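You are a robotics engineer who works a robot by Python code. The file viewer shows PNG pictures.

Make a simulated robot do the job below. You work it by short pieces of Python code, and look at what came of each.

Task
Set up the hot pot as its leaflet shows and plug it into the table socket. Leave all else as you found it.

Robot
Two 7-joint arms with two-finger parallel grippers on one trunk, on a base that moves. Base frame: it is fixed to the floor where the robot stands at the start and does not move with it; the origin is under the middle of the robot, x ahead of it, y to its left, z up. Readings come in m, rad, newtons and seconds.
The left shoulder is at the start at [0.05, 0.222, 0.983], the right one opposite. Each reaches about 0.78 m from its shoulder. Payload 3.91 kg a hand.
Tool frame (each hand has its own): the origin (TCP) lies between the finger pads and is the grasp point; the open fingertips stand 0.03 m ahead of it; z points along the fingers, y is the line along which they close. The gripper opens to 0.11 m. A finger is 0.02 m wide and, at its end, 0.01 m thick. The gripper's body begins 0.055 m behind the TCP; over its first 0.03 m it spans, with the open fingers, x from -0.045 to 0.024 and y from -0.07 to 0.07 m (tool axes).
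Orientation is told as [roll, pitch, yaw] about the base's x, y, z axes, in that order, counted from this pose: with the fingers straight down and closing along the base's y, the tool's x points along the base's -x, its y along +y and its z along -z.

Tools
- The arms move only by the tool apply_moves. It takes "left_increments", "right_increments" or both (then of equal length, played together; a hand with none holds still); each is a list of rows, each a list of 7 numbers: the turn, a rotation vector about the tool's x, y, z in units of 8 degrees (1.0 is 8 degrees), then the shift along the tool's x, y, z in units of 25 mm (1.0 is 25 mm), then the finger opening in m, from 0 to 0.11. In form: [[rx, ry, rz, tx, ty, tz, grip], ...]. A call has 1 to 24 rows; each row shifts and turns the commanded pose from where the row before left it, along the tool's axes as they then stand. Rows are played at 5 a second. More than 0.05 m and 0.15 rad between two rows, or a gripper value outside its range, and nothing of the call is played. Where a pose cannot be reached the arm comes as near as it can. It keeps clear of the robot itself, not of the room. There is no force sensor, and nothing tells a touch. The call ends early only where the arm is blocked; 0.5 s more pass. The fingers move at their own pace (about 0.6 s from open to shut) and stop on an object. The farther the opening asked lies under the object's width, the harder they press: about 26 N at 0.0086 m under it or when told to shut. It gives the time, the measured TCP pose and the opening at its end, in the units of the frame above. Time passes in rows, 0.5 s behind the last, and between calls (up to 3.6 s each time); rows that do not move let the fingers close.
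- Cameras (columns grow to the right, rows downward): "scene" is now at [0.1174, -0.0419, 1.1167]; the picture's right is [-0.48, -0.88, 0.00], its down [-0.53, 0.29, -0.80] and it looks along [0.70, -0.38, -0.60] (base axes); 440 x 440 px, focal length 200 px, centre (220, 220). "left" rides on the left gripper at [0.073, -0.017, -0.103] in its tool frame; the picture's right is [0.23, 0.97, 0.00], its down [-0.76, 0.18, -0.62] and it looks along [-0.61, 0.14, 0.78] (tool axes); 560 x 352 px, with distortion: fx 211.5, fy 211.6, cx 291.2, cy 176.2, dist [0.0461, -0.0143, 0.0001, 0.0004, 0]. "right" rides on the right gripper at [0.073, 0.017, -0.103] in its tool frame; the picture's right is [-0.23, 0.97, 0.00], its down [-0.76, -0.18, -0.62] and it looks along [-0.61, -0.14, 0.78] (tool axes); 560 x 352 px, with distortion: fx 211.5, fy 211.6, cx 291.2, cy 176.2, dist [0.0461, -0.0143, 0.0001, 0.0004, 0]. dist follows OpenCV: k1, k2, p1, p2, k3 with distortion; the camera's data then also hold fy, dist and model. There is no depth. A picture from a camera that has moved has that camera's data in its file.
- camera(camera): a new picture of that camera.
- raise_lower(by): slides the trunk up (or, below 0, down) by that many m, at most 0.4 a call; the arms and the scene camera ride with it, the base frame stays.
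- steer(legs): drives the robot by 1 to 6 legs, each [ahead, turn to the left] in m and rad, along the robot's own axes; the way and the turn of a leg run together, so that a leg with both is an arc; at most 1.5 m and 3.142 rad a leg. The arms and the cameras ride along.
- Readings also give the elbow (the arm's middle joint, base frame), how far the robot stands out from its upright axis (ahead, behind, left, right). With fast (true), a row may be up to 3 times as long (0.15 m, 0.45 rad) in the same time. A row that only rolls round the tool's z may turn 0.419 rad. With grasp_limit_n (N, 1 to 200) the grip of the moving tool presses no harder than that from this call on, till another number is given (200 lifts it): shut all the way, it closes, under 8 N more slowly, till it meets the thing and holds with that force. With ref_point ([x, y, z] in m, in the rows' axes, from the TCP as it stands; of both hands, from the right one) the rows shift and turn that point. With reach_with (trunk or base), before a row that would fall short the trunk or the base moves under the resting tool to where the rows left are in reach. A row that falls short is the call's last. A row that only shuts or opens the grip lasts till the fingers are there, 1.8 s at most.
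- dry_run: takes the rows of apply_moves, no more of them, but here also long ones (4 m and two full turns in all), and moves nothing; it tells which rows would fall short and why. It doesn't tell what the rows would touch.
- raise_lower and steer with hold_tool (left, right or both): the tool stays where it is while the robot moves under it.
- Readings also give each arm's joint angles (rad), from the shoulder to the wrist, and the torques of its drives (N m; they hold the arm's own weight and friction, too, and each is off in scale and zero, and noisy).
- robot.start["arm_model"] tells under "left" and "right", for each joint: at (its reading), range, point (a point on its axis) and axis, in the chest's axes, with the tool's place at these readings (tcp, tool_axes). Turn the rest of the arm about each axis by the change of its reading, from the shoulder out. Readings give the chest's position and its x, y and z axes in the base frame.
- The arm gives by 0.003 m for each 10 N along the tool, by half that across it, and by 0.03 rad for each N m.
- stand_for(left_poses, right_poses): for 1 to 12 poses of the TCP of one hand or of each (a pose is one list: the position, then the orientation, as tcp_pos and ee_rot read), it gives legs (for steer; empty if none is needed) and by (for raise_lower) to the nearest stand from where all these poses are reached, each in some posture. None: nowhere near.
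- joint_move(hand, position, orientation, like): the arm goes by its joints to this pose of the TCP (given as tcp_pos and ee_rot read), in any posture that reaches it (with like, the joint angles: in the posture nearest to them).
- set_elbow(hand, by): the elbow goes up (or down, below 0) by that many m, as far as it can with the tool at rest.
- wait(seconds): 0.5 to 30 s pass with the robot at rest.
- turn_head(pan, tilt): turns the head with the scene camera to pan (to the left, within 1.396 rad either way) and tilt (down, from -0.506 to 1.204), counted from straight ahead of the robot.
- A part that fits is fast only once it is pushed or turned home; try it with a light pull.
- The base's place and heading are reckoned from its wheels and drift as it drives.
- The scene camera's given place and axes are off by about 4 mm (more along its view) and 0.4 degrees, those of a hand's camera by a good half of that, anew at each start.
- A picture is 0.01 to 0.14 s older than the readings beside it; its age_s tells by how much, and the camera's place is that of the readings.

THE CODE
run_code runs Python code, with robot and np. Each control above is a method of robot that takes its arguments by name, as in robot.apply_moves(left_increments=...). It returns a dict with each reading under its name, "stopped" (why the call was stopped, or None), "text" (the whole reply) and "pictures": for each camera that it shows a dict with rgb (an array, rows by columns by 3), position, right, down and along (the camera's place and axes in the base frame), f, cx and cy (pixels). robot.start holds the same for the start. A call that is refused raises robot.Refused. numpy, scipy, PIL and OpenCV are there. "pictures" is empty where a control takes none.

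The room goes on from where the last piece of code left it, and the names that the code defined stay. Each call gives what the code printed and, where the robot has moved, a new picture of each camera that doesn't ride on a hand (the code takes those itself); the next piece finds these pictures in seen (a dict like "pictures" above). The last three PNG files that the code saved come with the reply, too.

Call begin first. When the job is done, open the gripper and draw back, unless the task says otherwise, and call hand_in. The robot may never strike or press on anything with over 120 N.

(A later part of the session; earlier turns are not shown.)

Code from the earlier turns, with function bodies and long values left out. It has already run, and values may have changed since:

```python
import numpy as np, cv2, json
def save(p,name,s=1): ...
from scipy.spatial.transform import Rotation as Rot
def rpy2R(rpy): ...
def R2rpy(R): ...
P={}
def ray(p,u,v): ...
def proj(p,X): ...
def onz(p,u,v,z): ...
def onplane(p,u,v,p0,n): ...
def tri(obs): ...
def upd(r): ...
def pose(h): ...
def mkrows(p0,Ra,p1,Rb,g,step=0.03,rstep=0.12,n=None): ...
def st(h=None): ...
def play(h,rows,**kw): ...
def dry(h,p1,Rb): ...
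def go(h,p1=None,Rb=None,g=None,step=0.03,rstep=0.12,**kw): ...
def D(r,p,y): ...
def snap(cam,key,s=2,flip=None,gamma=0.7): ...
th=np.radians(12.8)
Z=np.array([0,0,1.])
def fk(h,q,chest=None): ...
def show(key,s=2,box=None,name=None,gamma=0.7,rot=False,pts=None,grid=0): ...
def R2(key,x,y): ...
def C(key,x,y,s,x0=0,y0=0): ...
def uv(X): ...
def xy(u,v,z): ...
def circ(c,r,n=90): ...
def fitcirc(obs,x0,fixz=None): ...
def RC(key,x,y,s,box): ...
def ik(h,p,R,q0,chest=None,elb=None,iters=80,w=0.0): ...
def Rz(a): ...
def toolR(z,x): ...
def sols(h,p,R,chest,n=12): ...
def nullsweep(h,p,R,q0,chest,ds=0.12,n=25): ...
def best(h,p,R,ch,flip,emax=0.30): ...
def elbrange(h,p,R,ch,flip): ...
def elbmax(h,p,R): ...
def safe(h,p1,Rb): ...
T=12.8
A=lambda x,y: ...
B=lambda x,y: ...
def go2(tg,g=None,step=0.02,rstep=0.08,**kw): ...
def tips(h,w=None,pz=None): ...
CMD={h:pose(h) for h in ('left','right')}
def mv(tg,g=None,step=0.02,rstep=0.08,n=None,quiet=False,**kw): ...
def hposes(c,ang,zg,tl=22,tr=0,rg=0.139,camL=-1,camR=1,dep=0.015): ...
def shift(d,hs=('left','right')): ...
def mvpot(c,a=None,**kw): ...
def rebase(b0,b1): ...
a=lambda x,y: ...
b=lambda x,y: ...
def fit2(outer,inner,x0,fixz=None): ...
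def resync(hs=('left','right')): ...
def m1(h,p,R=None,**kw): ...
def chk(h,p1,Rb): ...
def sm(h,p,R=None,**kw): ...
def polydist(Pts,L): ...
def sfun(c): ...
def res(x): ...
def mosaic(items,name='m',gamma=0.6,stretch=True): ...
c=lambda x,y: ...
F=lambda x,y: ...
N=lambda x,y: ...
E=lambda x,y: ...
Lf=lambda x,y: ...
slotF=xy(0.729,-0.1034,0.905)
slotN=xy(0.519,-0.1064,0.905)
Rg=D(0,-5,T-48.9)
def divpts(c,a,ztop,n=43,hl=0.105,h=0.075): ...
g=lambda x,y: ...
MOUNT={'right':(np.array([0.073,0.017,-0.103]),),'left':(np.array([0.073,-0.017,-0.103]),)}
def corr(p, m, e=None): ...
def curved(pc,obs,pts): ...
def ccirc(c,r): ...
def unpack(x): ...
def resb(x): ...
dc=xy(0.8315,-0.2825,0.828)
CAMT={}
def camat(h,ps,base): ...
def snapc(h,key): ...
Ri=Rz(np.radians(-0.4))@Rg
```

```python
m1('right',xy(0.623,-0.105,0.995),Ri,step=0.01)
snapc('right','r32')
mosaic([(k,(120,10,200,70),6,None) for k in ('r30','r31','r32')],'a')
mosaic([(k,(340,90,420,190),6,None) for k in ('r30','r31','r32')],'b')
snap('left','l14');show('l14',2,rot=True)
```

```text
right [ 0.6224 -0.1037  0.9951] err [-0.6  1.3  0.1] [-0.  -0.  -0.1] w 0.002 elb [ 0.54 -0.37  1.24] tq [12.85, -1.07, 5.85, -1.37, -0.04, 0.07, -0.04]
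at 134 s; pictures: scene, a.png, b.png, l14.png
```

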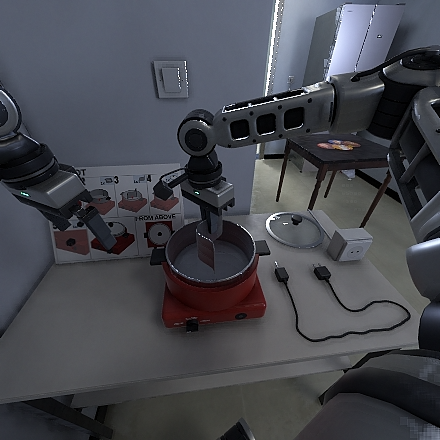

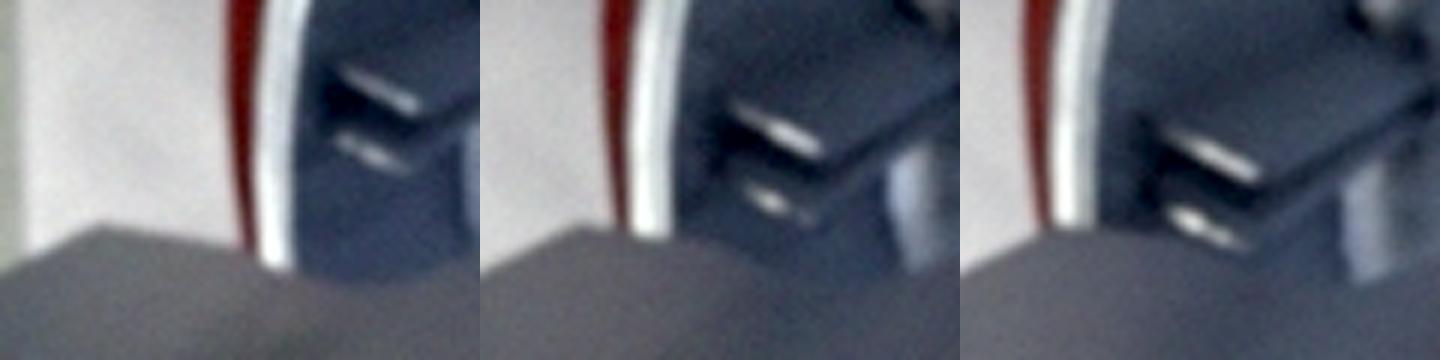

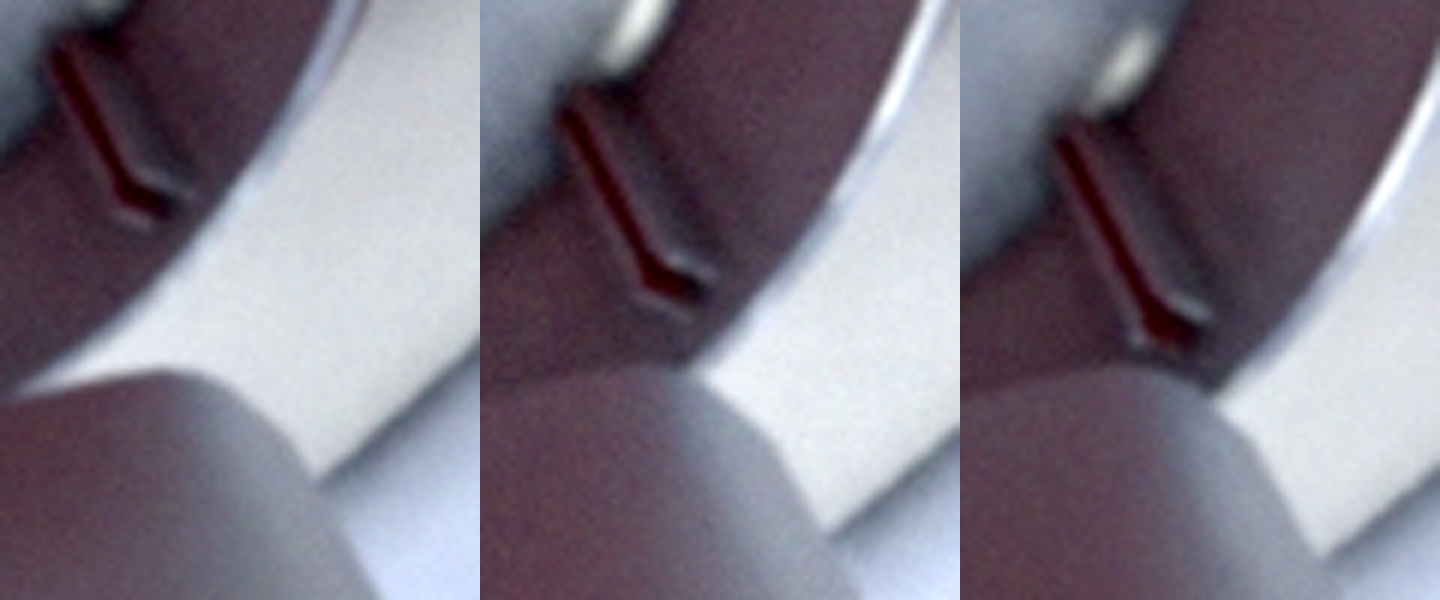

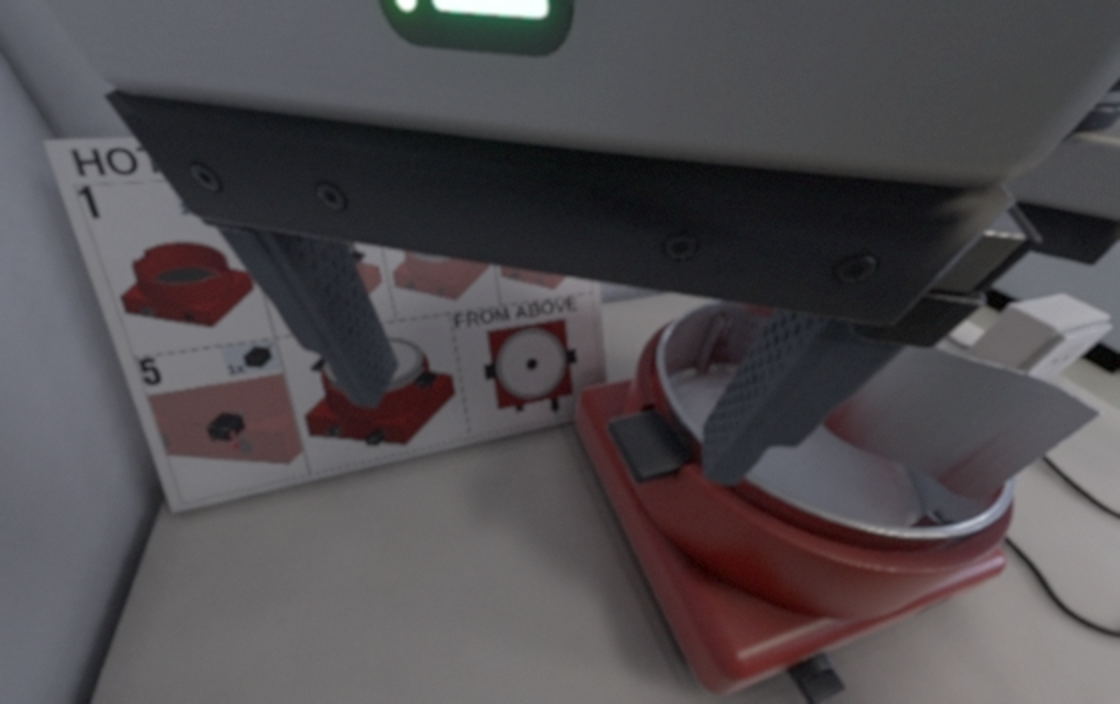

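```python
ks=('r30','r31','r32')
def M(i,x,y,box,s=6,w=480): return C(ks[i],x-w*i,y,s,box[0],box[1])
na=(120,10);fa=(340,90)
T_={}
for n,bb,o in [('nB0',na,[(338,72),(730,110),(1163,130)]),('nB1',na,[(420,108),(820,152),(1260,176)]),('nA0',na,[(338,140),(742,188),(1170,210)]),('nA1',na,[(410,170),(812,220),(1245,247)]),('fB1',fa,[(140,172),(668,255),(1165,295)]),('fB0',fa,[(193,195),(718,280),(1213,320)]),('fA1',fa,[(115,212),(640,298),(1132,342)]),('fA0',fa,[(152,228),(688,320),(1178,360)])]:
    ob=[M(i,*o[i],bb) for i in range(3)];X,e=tri(ob);T_[n]=X;print(n,uv(X),e,[uv(onz(P[ob[2][0]],*ob[2][1:],z))[:2] for z in (0.905,0.91)])
for dz in (0.060,0.063,0.066,0.07):
    a_=uv(onz(P['r32'],103/6+120,224/6+10,0.995-dz));b_=uv(onz(P['r32'],290/6+340,438/6+90,0.995-dz));print(dz,a_,b_,np.linalg.norm(a_-b_))
print('near corner by two cams',tri([C('r32',103,224,6,120,10),R2('l14',1002,490)]), uv(tri([C('r32',72,287,3,20),R2('l14',1098,413)])[0]))
print('rib by two cams',uv(tri([M(2,1211,153,na),R2('l14',925,520)])[0]))
```

```text
nB0 [ 0.5134 -0.1041  0.9058] [0.0002, 0.0001, 0.0001] [array([ 0.513 , -0.1043]), array([ 0.5148, -0.1024])]
nB1 [ 0.5264 -0.1005  0.914 ] [0.0001, 0.0001, 0.0] [array([ 0.5235, -0.1039]), array([ 0.5251, -0.102 ])]
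nA0 [ 0.5139 -0.1137  0.9029] [0.0002, 0.0006, 0.0004] [array([ 0.5142, -0.1129]), array([ 0.5161, -0.1108])]
nA1 [ 0.5276 -0.1068  0.9191] [0.0003, 0.0003, 0.0003] [array([ 0.5227, -0.1129]), array([ 0.5243, -0.1108])]
fB1 [ 0.7183 -0.0996  0.9075] [0.0002, 0.0005, 0.0003] [array([ 0.7198, -0.1006]), array([ 0.7161, -0.0987])]
fB0 [ 0.7344 -0.1012  0.9017] [0.0008, 0.0004, 0.001] [array([ 0.731 , -0.1008]), array([ 0.727 , -0.0989])]
fA1 [ 0.7167 -0.1072  0.9122] [0.0001, 0.0007, 0.0008] [array([ 0.7215, -0.1108]), array([ 0.7178, -0.1087])]
fA0 [ 0.7216 -0.1041  0.919 ] [0.0004, 0.0013, 0.001] [array([ 0.7317, -0.1101]), array([ 0.7277, -0.108 ])]
0.06 [ 0.5157 -0.1065  0.935 ] [ 0.7289 -0.1041  0.935 ] 0.2132630916936886
0.063 [ 0.5144 -0.1079  0.932 ] [ 0.7318 -0.1054  0.932 ] 0.21735785614353362
0.066 [ 0.5131 -0.1093  0.929 ] [ 0.7346 -0.1068  0.929 ] 0.2214526205933782
0.07 [ 0.5114 -0.1112  0.925 ] [ 0.7383 -0.1087  0.925 ] 0.22691230652650451
near corner by two cams (array([0.5289, 0.0161, 0.9503]), [0.0032, 0.0032]) [ 0.5188 -0.1037  1.009 ]
rib by two cams [ 0.5226 -0.0999  0.9105]
at 134 s; pictures: none, as the robot has not moved
```

```python
for i,z in enumerate((0.985,0.978,0.971)):
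    m1('right',xy(0.623,-0.1058,z),Ri,step=0.004);snapc('right','d%d'%i)
mosaic([('d%d'%i,(120,10,200,70),6,None) for i in range(3)],'a')
mosaic([('d%d'%i,(340,100,420,190),6,None) for i in range(3)],'b')
```

```text
right [ 0.6217 -0.1057  0.9838] err [-1.3  0.1 -1.2] [ 0.   0.1 -0.1] w 0.002 elb [ 0.54 -0.37  1.23] tq [12.81, -2.03, 5.74, -1.0, -0.12, 0.07, 0.0]
right [ 0.6223 -0.1044  0.9773] err [-0.7  1.4 -0.7] [ 0.1  0.  -0.1] w 0.002 elb [ 0.54 -0.36  1.23] tq [13.4, -1.41, 5.78, -1.4, -0.07, -0.1, -0.1]
right [ 0.6217 -0.1038  0.9703] err [-1.3  2.  -0.7] [0.1 0.  0.1] w 0.002 elb [ 0.54 -0.36  1.23] tq [12.59, -0.65, 5.58, -1.31, -0.03, -0.23, 0.01]
at 137 s; pictures: scene, a.png, b.png
```

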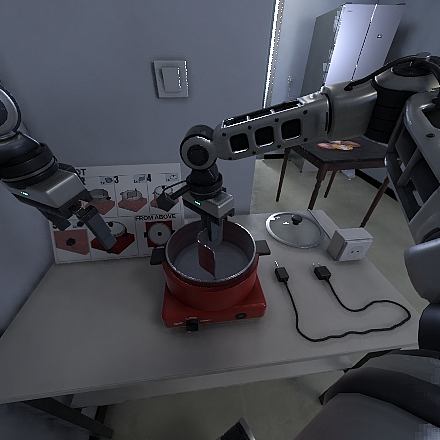

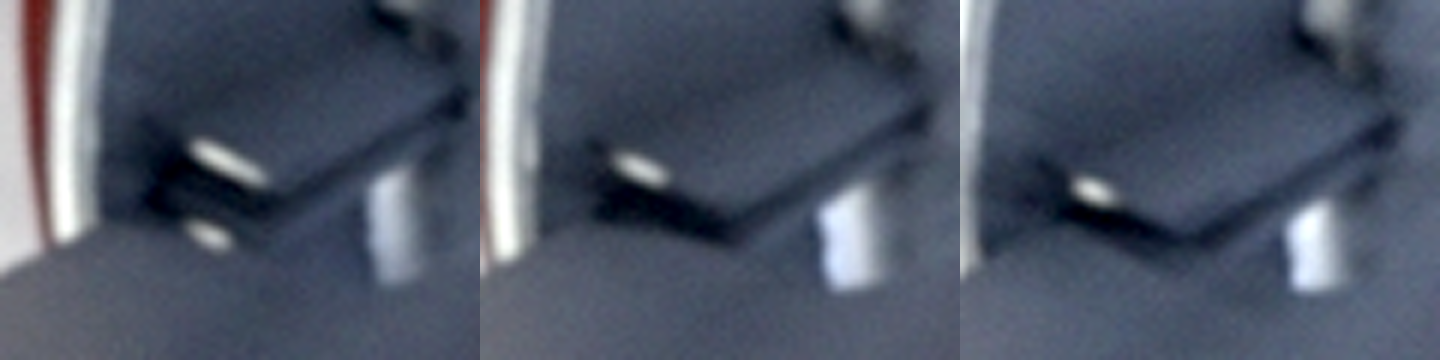

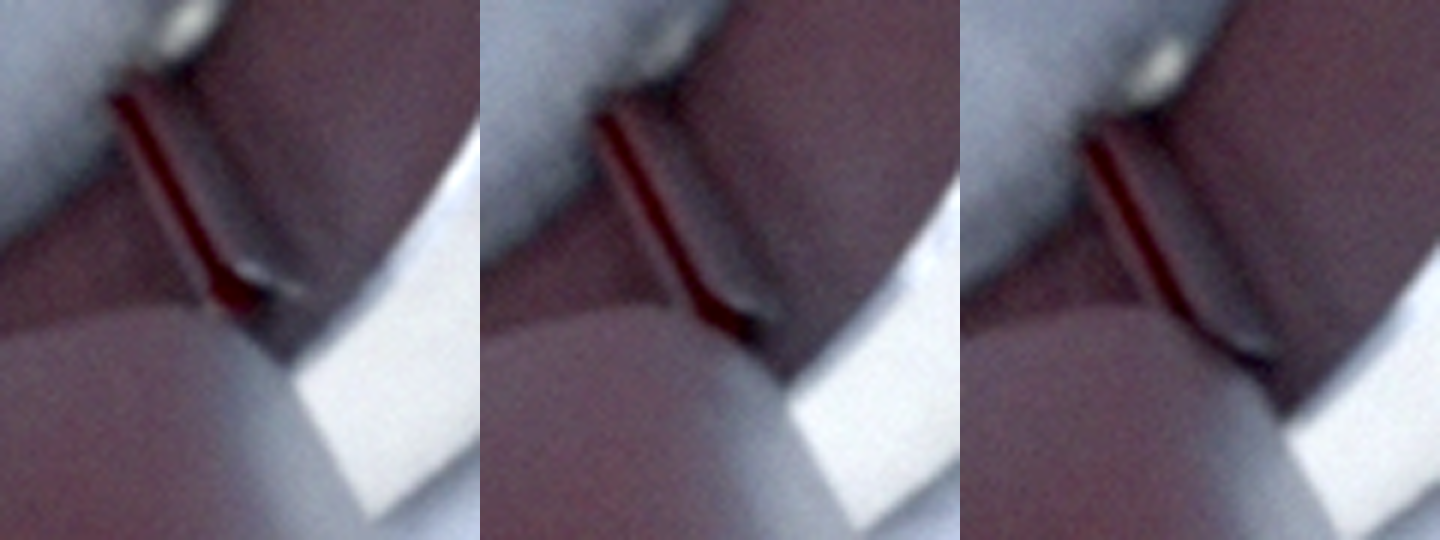

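```python
for i,z in enumerate((0.964,0.956,0.945)):
    m1('right',xy(0.623,-0.1058,z),Ri,step=0.004);snapc('right','d%d'%i)
mosaic([('d%d'%i,(95,20,215,100),4,None) for i in range(3)],'a')
mosaic([('d%d'%i,(340,110,420,200),6,None) for i in range(3)],'b')
```

```text
right [ 0.6207 -0.1043  0.9638] err [-2.3  1.5 -0.2] [ 0.2 -0.1 -0. ] w 0.002 elb [ 0.54 -0.36  1.23] tq [12.75, -0.97, 5.22, -1.22, -0.13, -0.4, 0.04]
right [ 0.6222 -0.105   0.9556] err [-0.8  0.8 -0.4] [ 0.1 -0.1 -0. ] w 0.002 elb [ 0.55 -0.36  1.23] tq [12.71, -1.13, 5.58, -0.93, -0.18, -0.21, -0.06]
right [ 0.6213 -0.1039  0.9455] err [-1.7  1.9  0.5] [ 0.1 -0.1 -0. ] w 0.002 elb [ 0.55 -0.36  1.22] tq [12.91, -1.74, 5.86, -1.36, -0.07, -0.04, -0.03]
at 139 s; pictures: scene, a.png, b.png
```

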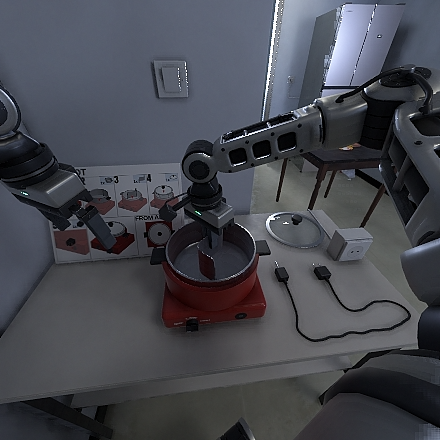

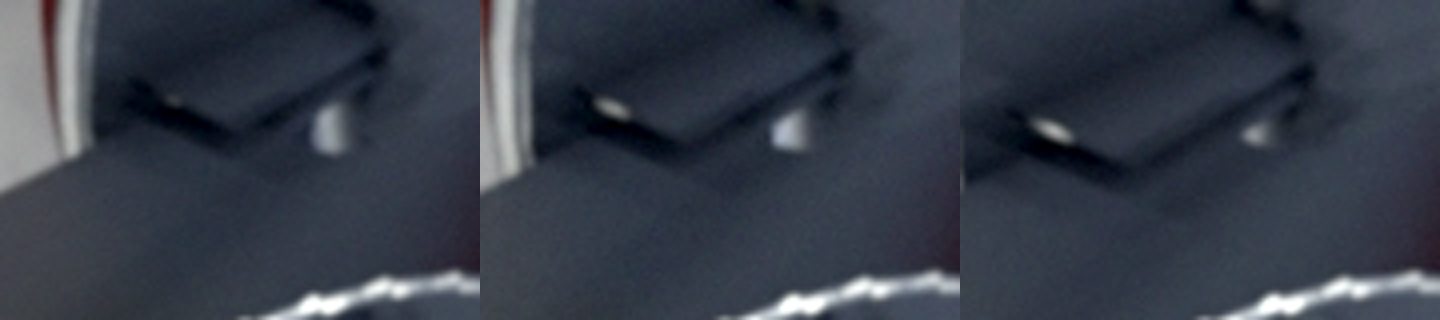

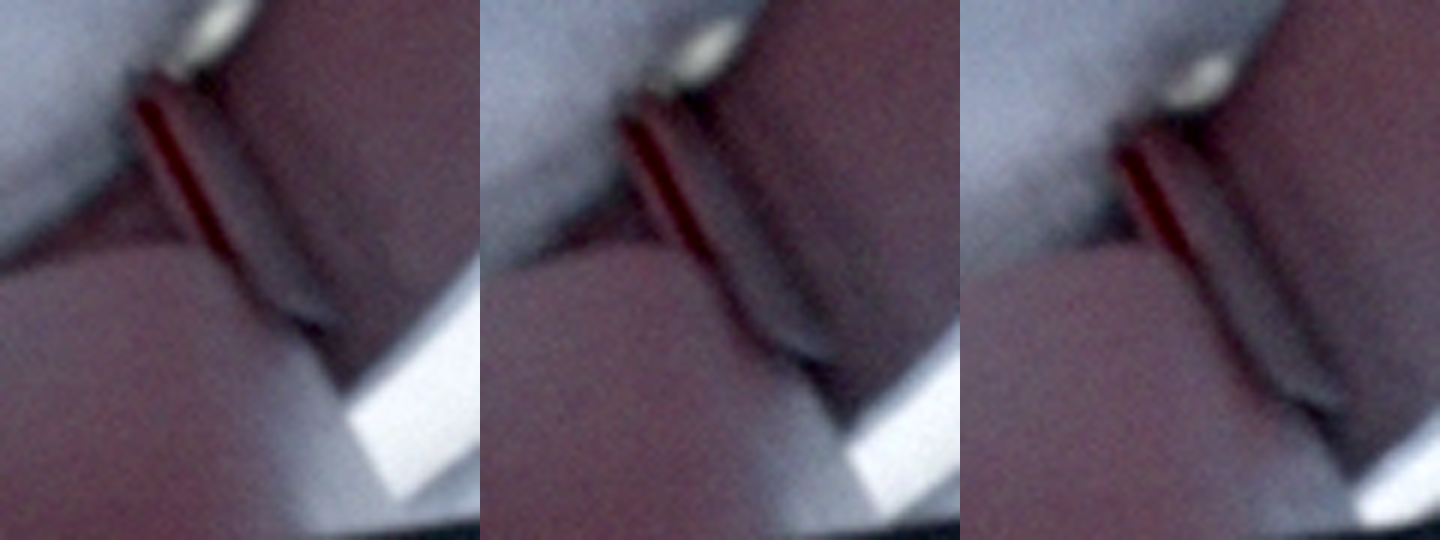

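```python
for z in (0.928,0.912,0.907,0.904,0.902,0.900,0.898,0.896,0.894):
    r=m1('right',xy(0.623,-0.1058,z),Ri,step=0.005)
    if r['right_joint torques'][0]<11.3 and r['right_joint torques'][2]<5.3 or r['right_tcp_pos'][2]-z>0.003: break
snapc('right','r33');show('r33',3,box=(20,0,460,220),name='a',gamma=0.6)
snap('left','l15');show('l15',5,box=(30,60,280,220),rot=True,name='b')
```

```text
right [ 0.6221 -0.104   0.9278] err [-0.9  1.8 -0.2] [-0.  -0.  -0.1] w 0.002 elb [ 0.55 -0.36  1.21] tq [13.42, -1.37, 5.72, -0.76, -0.15, -0.02, 0.0]
right [ 0.623  -0.1046  0.9112] err [ 0.   1.2 -0.8] [-0.  -0.  -0.1] w 0.002 elb [ 0.55 -0.36  1.2 ] tq [13.57, -1.18, 5.68, -0.47, -0.1, 0.04, -0.01]
right [ 0.6217 -0.1043  0.9086] err [-1.3  1.5  1.6] [ 0.  -0.1 -0.1] w 0.002 elb [ 0.56 -0.35  1.21] tq [12.61, -0.74, 5.09, -1.38, -0.16, -0.5, -0.09]
right [ 0.6241 -0.1049  0.9044] err [1.1 0.9 0.4] [-0.  -0.1 -0.1] w 0.002 elb [ 0.55 -0.35  1.2 ] tq [12.95, -0.55, 5.63, -0.73, -0.07, -0.07, -0.08]
right [ 0.6228 -0.105   0.9037] err [-0.2  0.8  1.7] [-0.  -0.1 -0.1] w 0.002 elb [ 0.56 -0.35  1.2 ] tq [12.56, -1.03, 5.64, -0.88, -0.07, 0.04, -0.04]
right [ 0.623  -0.1044  0.9004] err [0.  1.4 0.4] [-0.  -0.  -0.1] w 0.002 elb [ 0.55 -0.35  1.21] tq [12.99, -0.84, 5.31, -0.54, 0.07, -0.02, -0.15]
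right [ 0.6226 -0.1045  0.9004] err [-0.4  1.3  2.4] [ 0.  -0.1 -0.1] w 0.002 elb [ 0.56 -0.35  1.2 ] tq [10.14, -1.15, 4.37, 0.22, 0.17, -0.02, -0.07]
at 144 s; pictures: scene, a.png, l15.png, b.png
```

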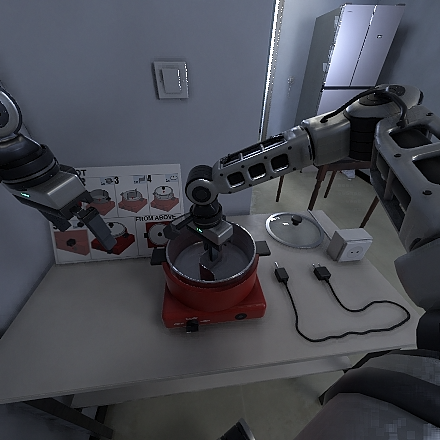

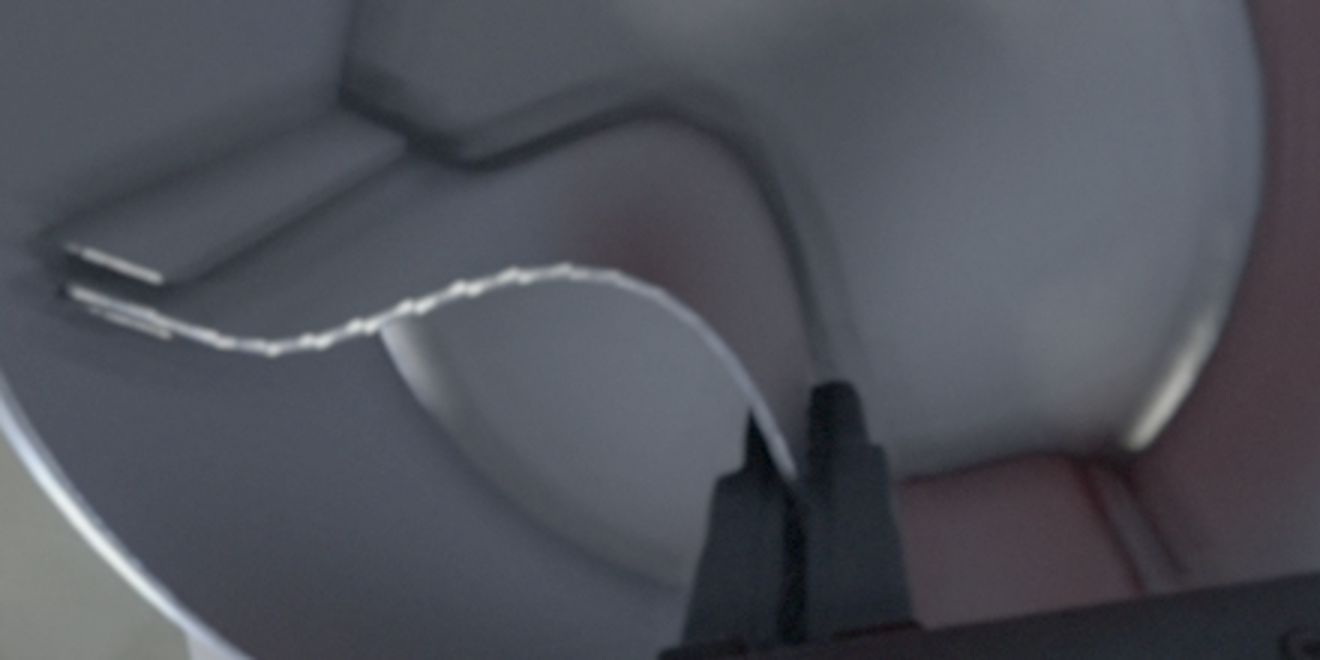

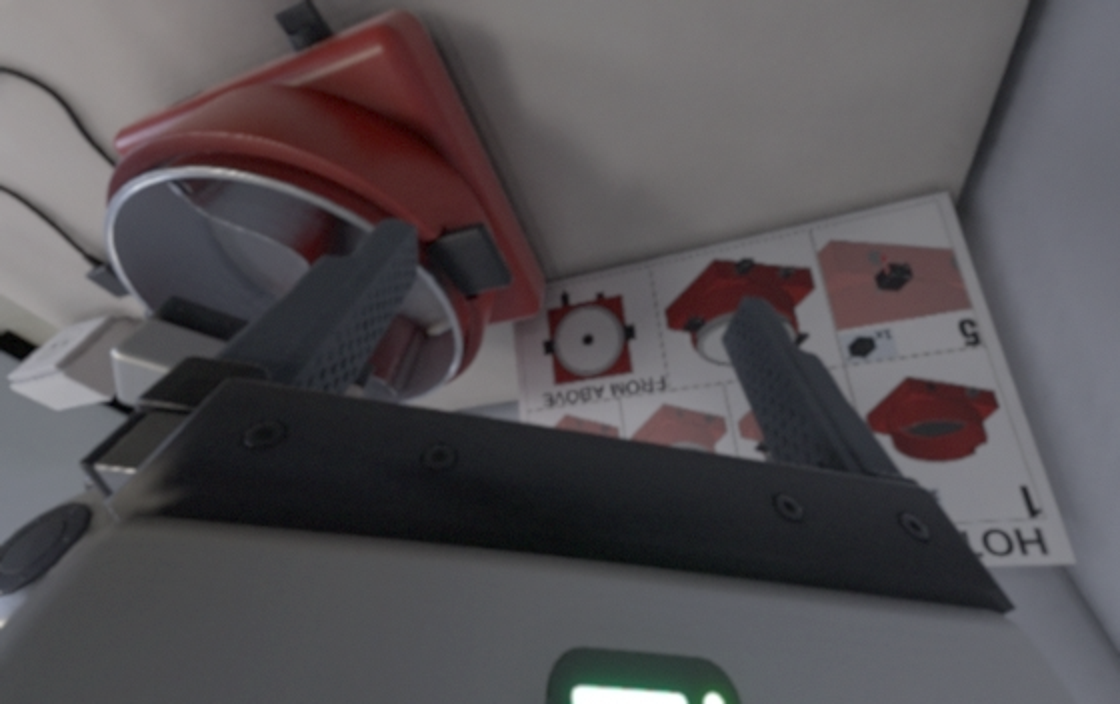

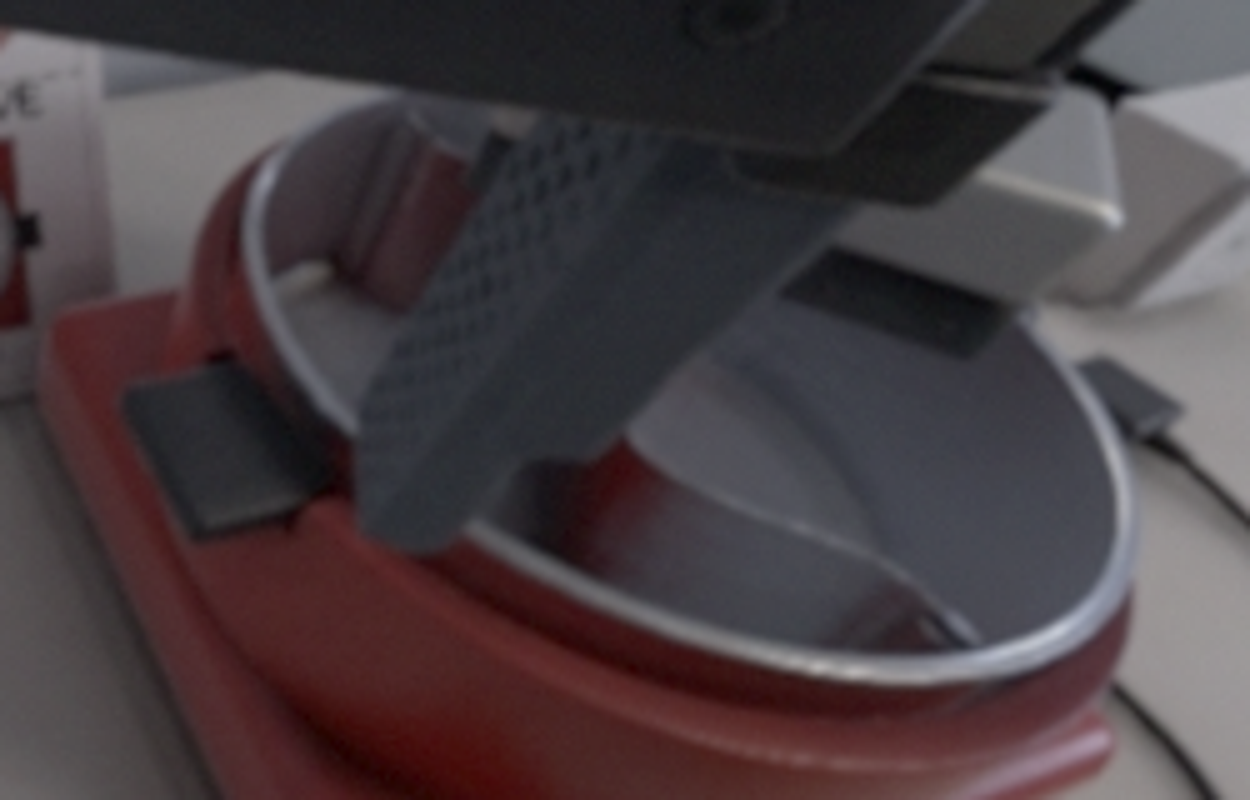

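```python
m1('right',xy(0.623,-0.1058,0.8995),Ri)
m1('right',xy(0.623,-0.1058,0.8995),Ri,g=0.025,n=1)
m1('right',xy(0.623,-0.1058,0.99),Ri,step=0.015)
snapc('right','r34');show('r34',3,box=(20,0,460,220),name='a',gamma=0.6)
sm('right',xy(0.74,-0.36,1.0),D(0,-5,T-25),g=0.08,step=0.03,rstep=0.1)
snapc('right','r35')
sm('right',xy(0.82,-0.445,0.95),D(0,-5,T-25),step=0.03)
snapc('right','r36')
show('r35',2,name='b',gamma=0.6);show('r36',2,name='c',gamma=0.6)
```

```text
right [ 0.6221 -0.1037  0.9017] err [-0.9  2.1  2.2] [-0.  -0.  -0.1] w 0.002 elb [ 0.56 -0.35  1.2 ] tq [11.27, -1.06, 4.83, 0.45, 0.14, 0.12, 0.07]
right [ 0.6235 -0.1058  0.9001] err [0.5 0.  0.6] [-0.  -0.  -0.1] w 0.0256 elb [ 0.56 -0.35  1.2 ] tq [12.68, -0.38, 5.42, -0.06, -0.07, 0.08, -0.01]
right [ 0.6209 -0.1057  0.9899] err [-2.1  0.1 -0.1] [-0.  -0.  -0.1] w 0.0256 elb [ 0.54 -0.37  1.24] tq [12.31, -2.12, 5.7, -1.58, 0.01, -0.03, -0.05]
right [ 0.7405 -0.3588  1.0024] err [0.5 1.2 2.4] [0.1 0.2 0.1] w 0.0801 elb [ 0.47 -0.5   1.18] tq [8.78, -5.47, 6.22, -0.27, 0.04, -0.04, -0.07]
right [ 0.8187 -0.4426  0.9503] err [-1.3  2.4  0.3] [0.2 0.2 0.1] w 0.0801 elb [ 0.52 -0.45  1.17] tq [12.05, -2.28, 4.09, -1.14, -0.09, 0.18, -0.02]
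at 151 s; pictures: scene, a.png, b.png, c.png
```

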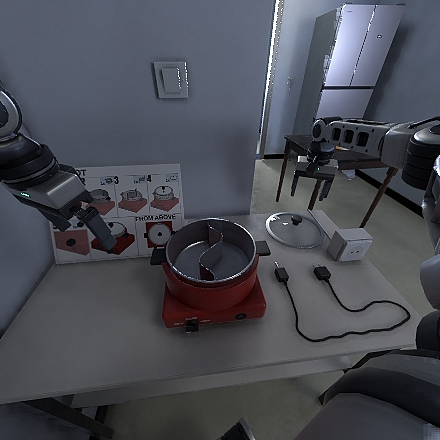

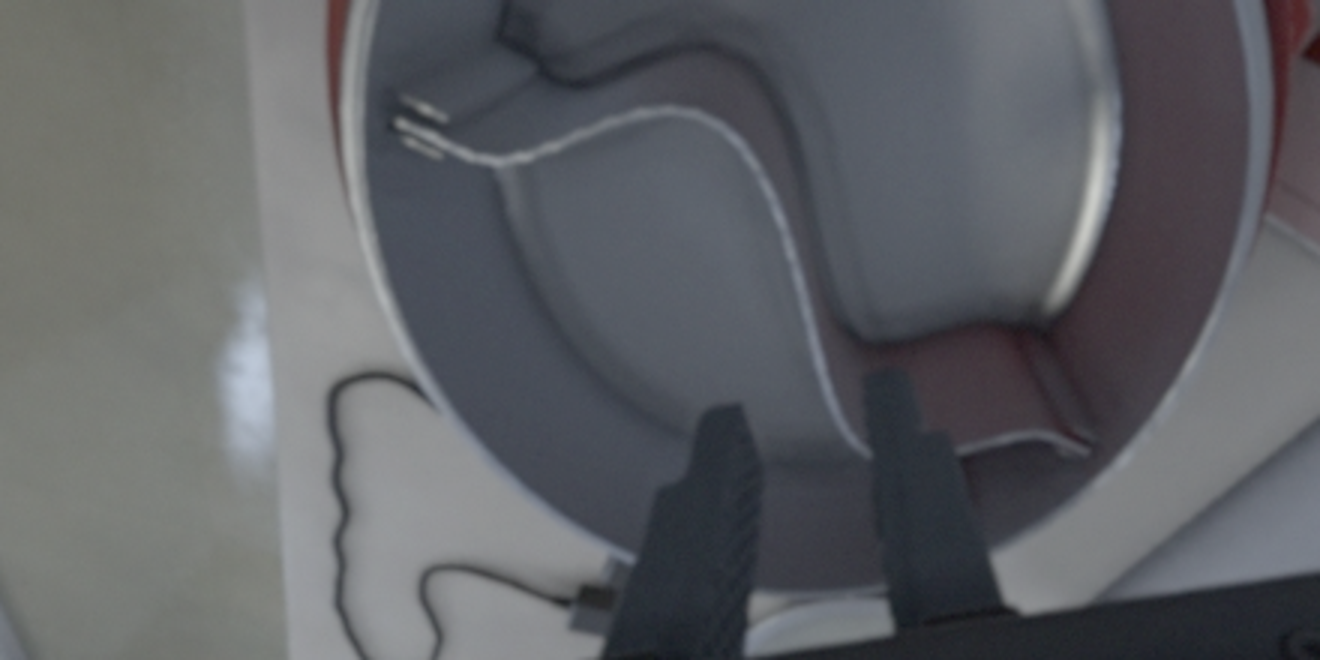

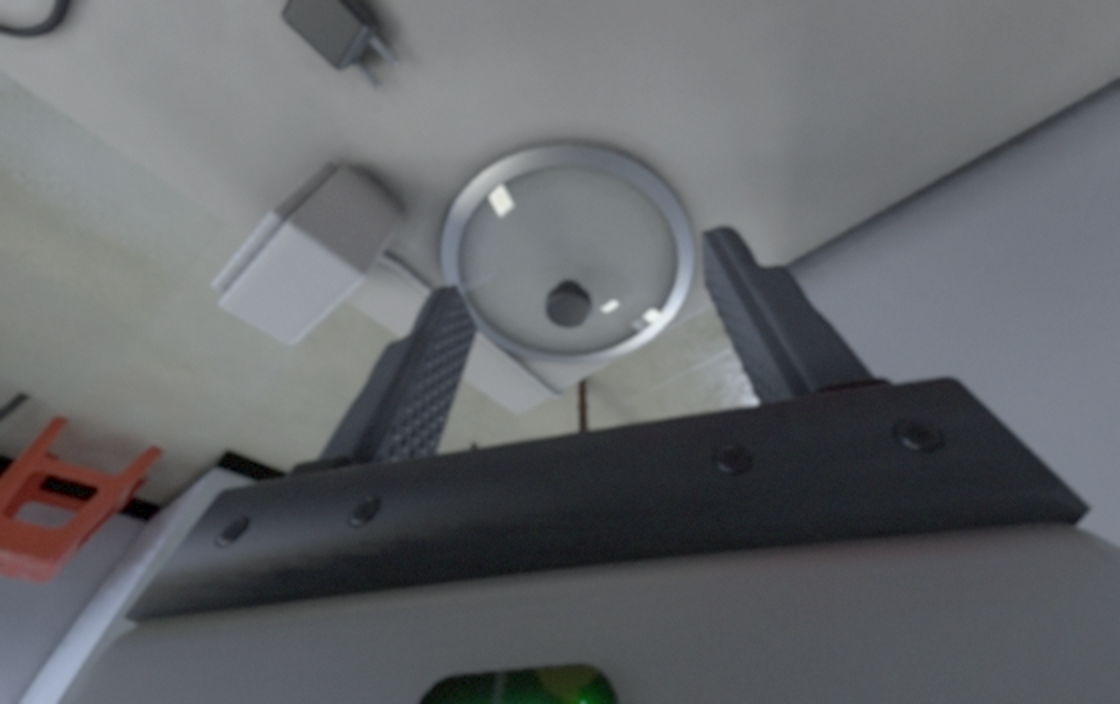

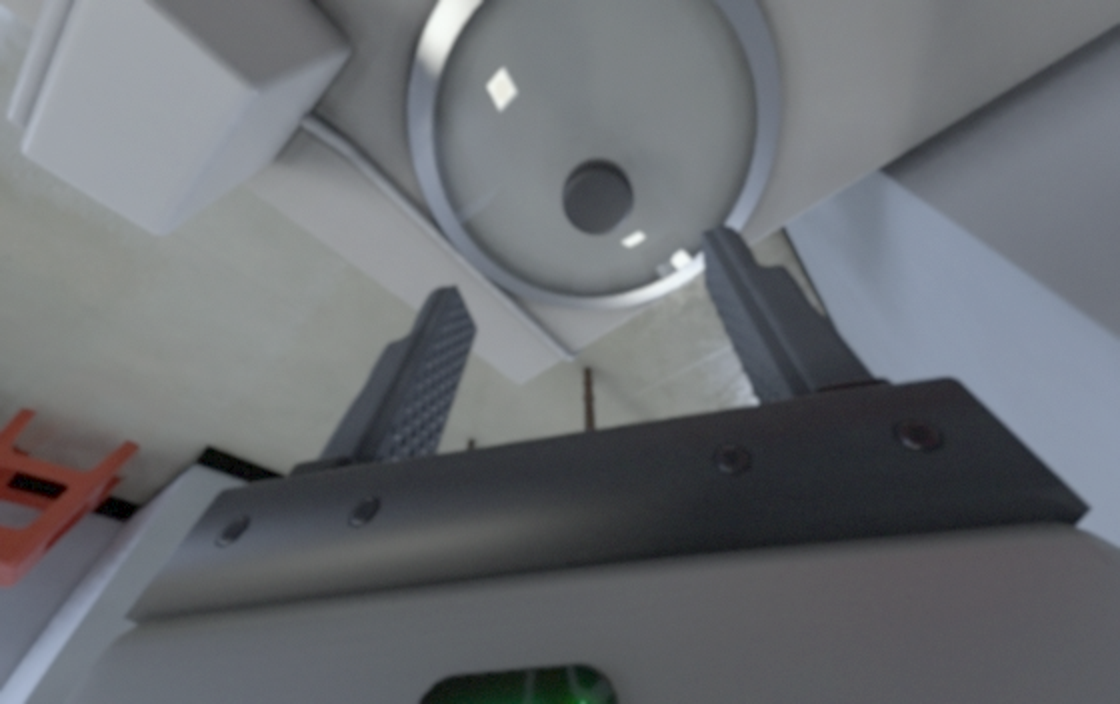

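```python
X,e=tri([C('r35',569,305,2),C('r36',598,198,2)]);print('knob top',uv(X),e);kn_=X
X,e=tri([C('r35',569,305,2),C('r36',598,198,2),C('r24',160,374,2),R2('r20',697,428)]);print('knob top',uv(X),e)
lo=[C('r35',x,y,2) for x,y in [(440,250),(460,192),(510,153),(565,142),(630,153),(675,195),(696,255),(680,310),(630,350),(570,364),(510,355)]]+[C('r36',x,y,2) for x,y in [(408,100),(420,35),(420,200),(470,262),(540,302),(600,309),(660,296),(750,215),(780,110),(770,30)]]
x,e=fitcirc(lo,[0.9,-0.25,0.77,0.11]);print(uv(x[:3]),x[3],e)
for u,v in [(563,198),(633,198),(598,234)]: print(np.linalg.norm(onz(P['r36'],u/2,v/2,kn_[2])-kn_))
mosaic([('r1',(270,135,330,185),8,None),('r24',(55,160,115,210),8,None),('r20',(185,110,240,160),8,None)],'a')
```

```text
knob top [ 0.843  -0.4498  0.8046] [0.0011, 0.0011]
knob top [ 0.8363 -0.445   0.819 ] [0.0024, 0.0022, 0.0027, 0.0022]
[ 0.8414 -0.4497  0.7627] 0.11575913391627451 0.003664886360490477
0.0193437498665559
0.021446976524087887
0.023025499120630913
at 151 s; pictures: a.png
```

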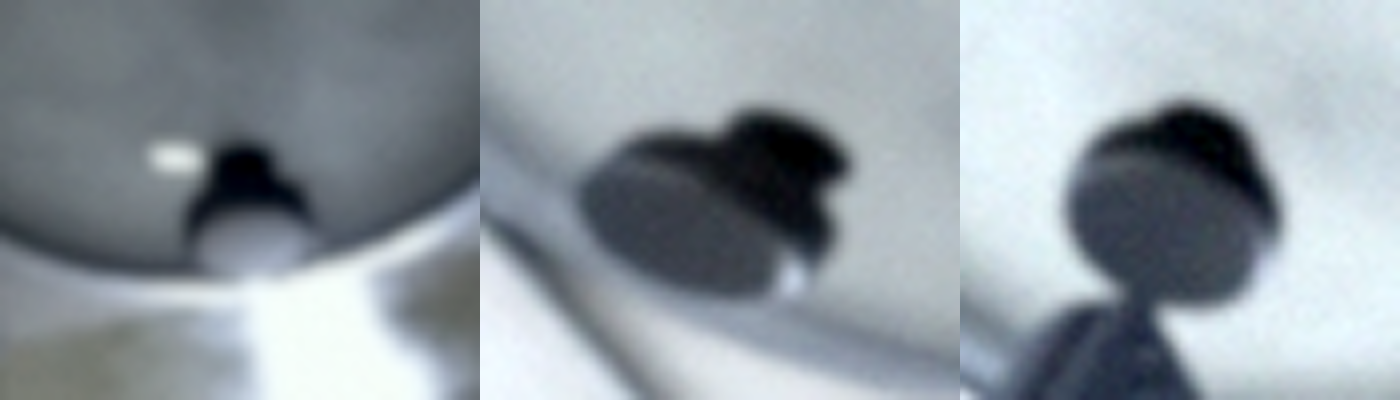

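```python
Rl=D(0,-5,T-25)
sm('right',xy(0.836,-0.446,0.885),Rl,g=0.07,step=0.02)
snapc('right','r37')
mosaic([('r35',(260,125,310,175),10,None),('r36',(270,70,330,130),8,None),('r37',(265,80,335,150),7,None)],'a')
show('r37',2,name='b',gamma=0.6)
```

```text
right [ 0.8351 -0.4417  0.8848] err [-0.9  4.3 -0.2] [0.2 0.2 0.1] w 0.0703 elb [ 0.54 -0.42  1.13] tq [12.84, 0.14, 2.96, -1.23, -0.11, 0.19, -0.03]
at 153 s; pictures: scene, a.png, b.png
```

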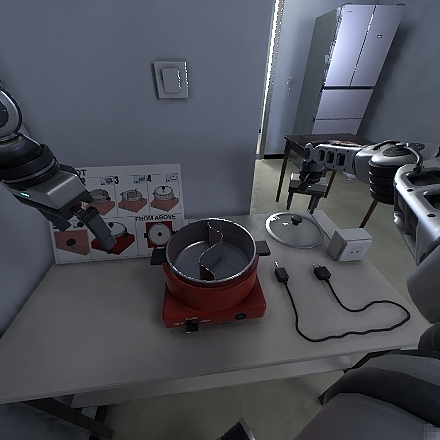

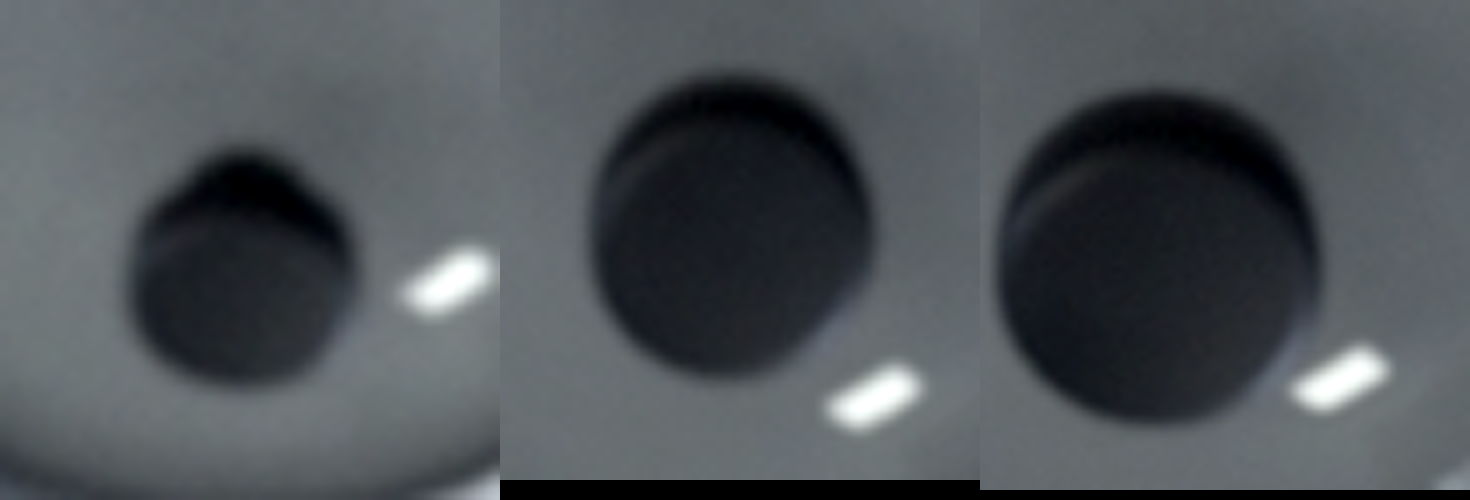

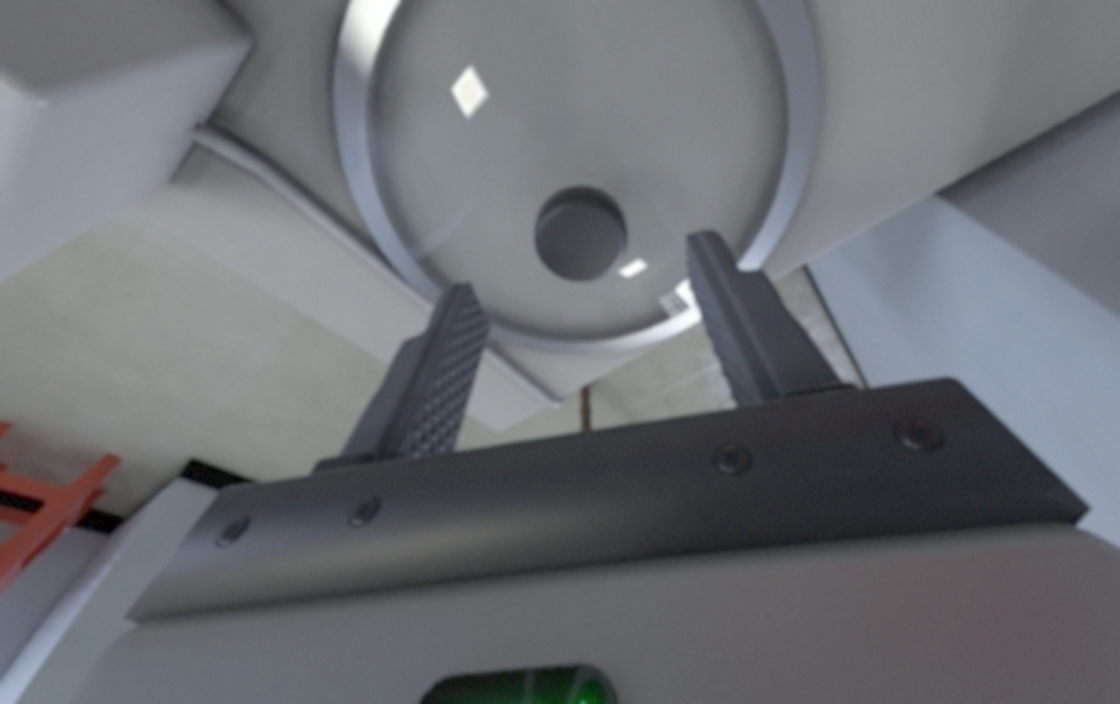

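```python
ob=[C('r35',243,297,10,260,125),C('r36',230,245,8,270,70),C('r37',180,281,7,265,80)]
X,e=tri(ob);print(uv(X),e)
for (k,u,v),w in zip(ob,(22.8,35.6,46.6)): print((X-P[k]['position'])@P[k]['along']*w/211.5)
X2,e=tri([(k+'m',u,v) for k,u,v in ob]);print(uv(X2),e)
X3,e=tri(ob+[C('r24',680-480,228,8,55,160),C('r20',1165-960,235,8,185,110)]);print(uv(X3),e)
lo2=lo+[C('r37',x,y,2) for x,y in [(332,90),(345,15),(345,190),(400,275),(520,343),(580,351),(660,338),(780,245),(820,120),(810,20)]]
x,e=fitcirc(lo2,[0.9,-0.25,0.77,0.11]);print(uv(x[:3]),x[3],e)
```

```text
[ 0.8425 -0.45    0.8118] [0.001, 0.0011, 0.0012]
0.03853146198473739
0.04074645561873022
0.04090272022556962
[ 0.8404 -0.4462  0.8139] [0.0003, 0.0007, 0.0009]
[ 0.8386 -0.4472  0.8197] [0.0018, 0.0009, 0.0016, 0.0016, 0.0015]
[ 0.8403 -0.449   0.7654] 0.11501402421082203 0.0033477152371755303
at 153 s; pictures: none, as the robot has not moved
```

```python
kc=xy(0.841,-0.449,0.808);pg=kc-0.016*Rl[:,2]
m1('right',pg+0.03*Z,Rl,g=0.06,step=0.015)
m1('right',pg,Rl,step=0.008)
snapc('right','r38');show('r38',5,box=(190,70,400,220),name='a',gamma=0.6,pts=np.r_[circ(kc+0.007*Z,0.02,24),tips('right',pz=CMD['right'])])
snap('scene','s23');show('s23',10,box=(260,180,350,260),name='b')
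```

```text
right [ 0.8383 -0.4467  0.8523] err [-1.5  1.7 -1.6] [0.2 0.2 0.2] w 0.0601 elb [ 0.54 -0.4   1.11] tq [13.53, 1.92, 2.08, -1.12, -0.01, 0.24, 0.02]
right [ 0.8398 -0.446   0.8227] err [ 0.   2.4 -1.2] [ 0.1 -0.   0.2] w 0.0601 elb [ 0.55 -0.38  1.08] tq [12.6, 2.18, 1.65, -2.13, 0.09, 0.04, -0.07]
at 155 s; pictures: scene, a.png, s23.png, b.png
```

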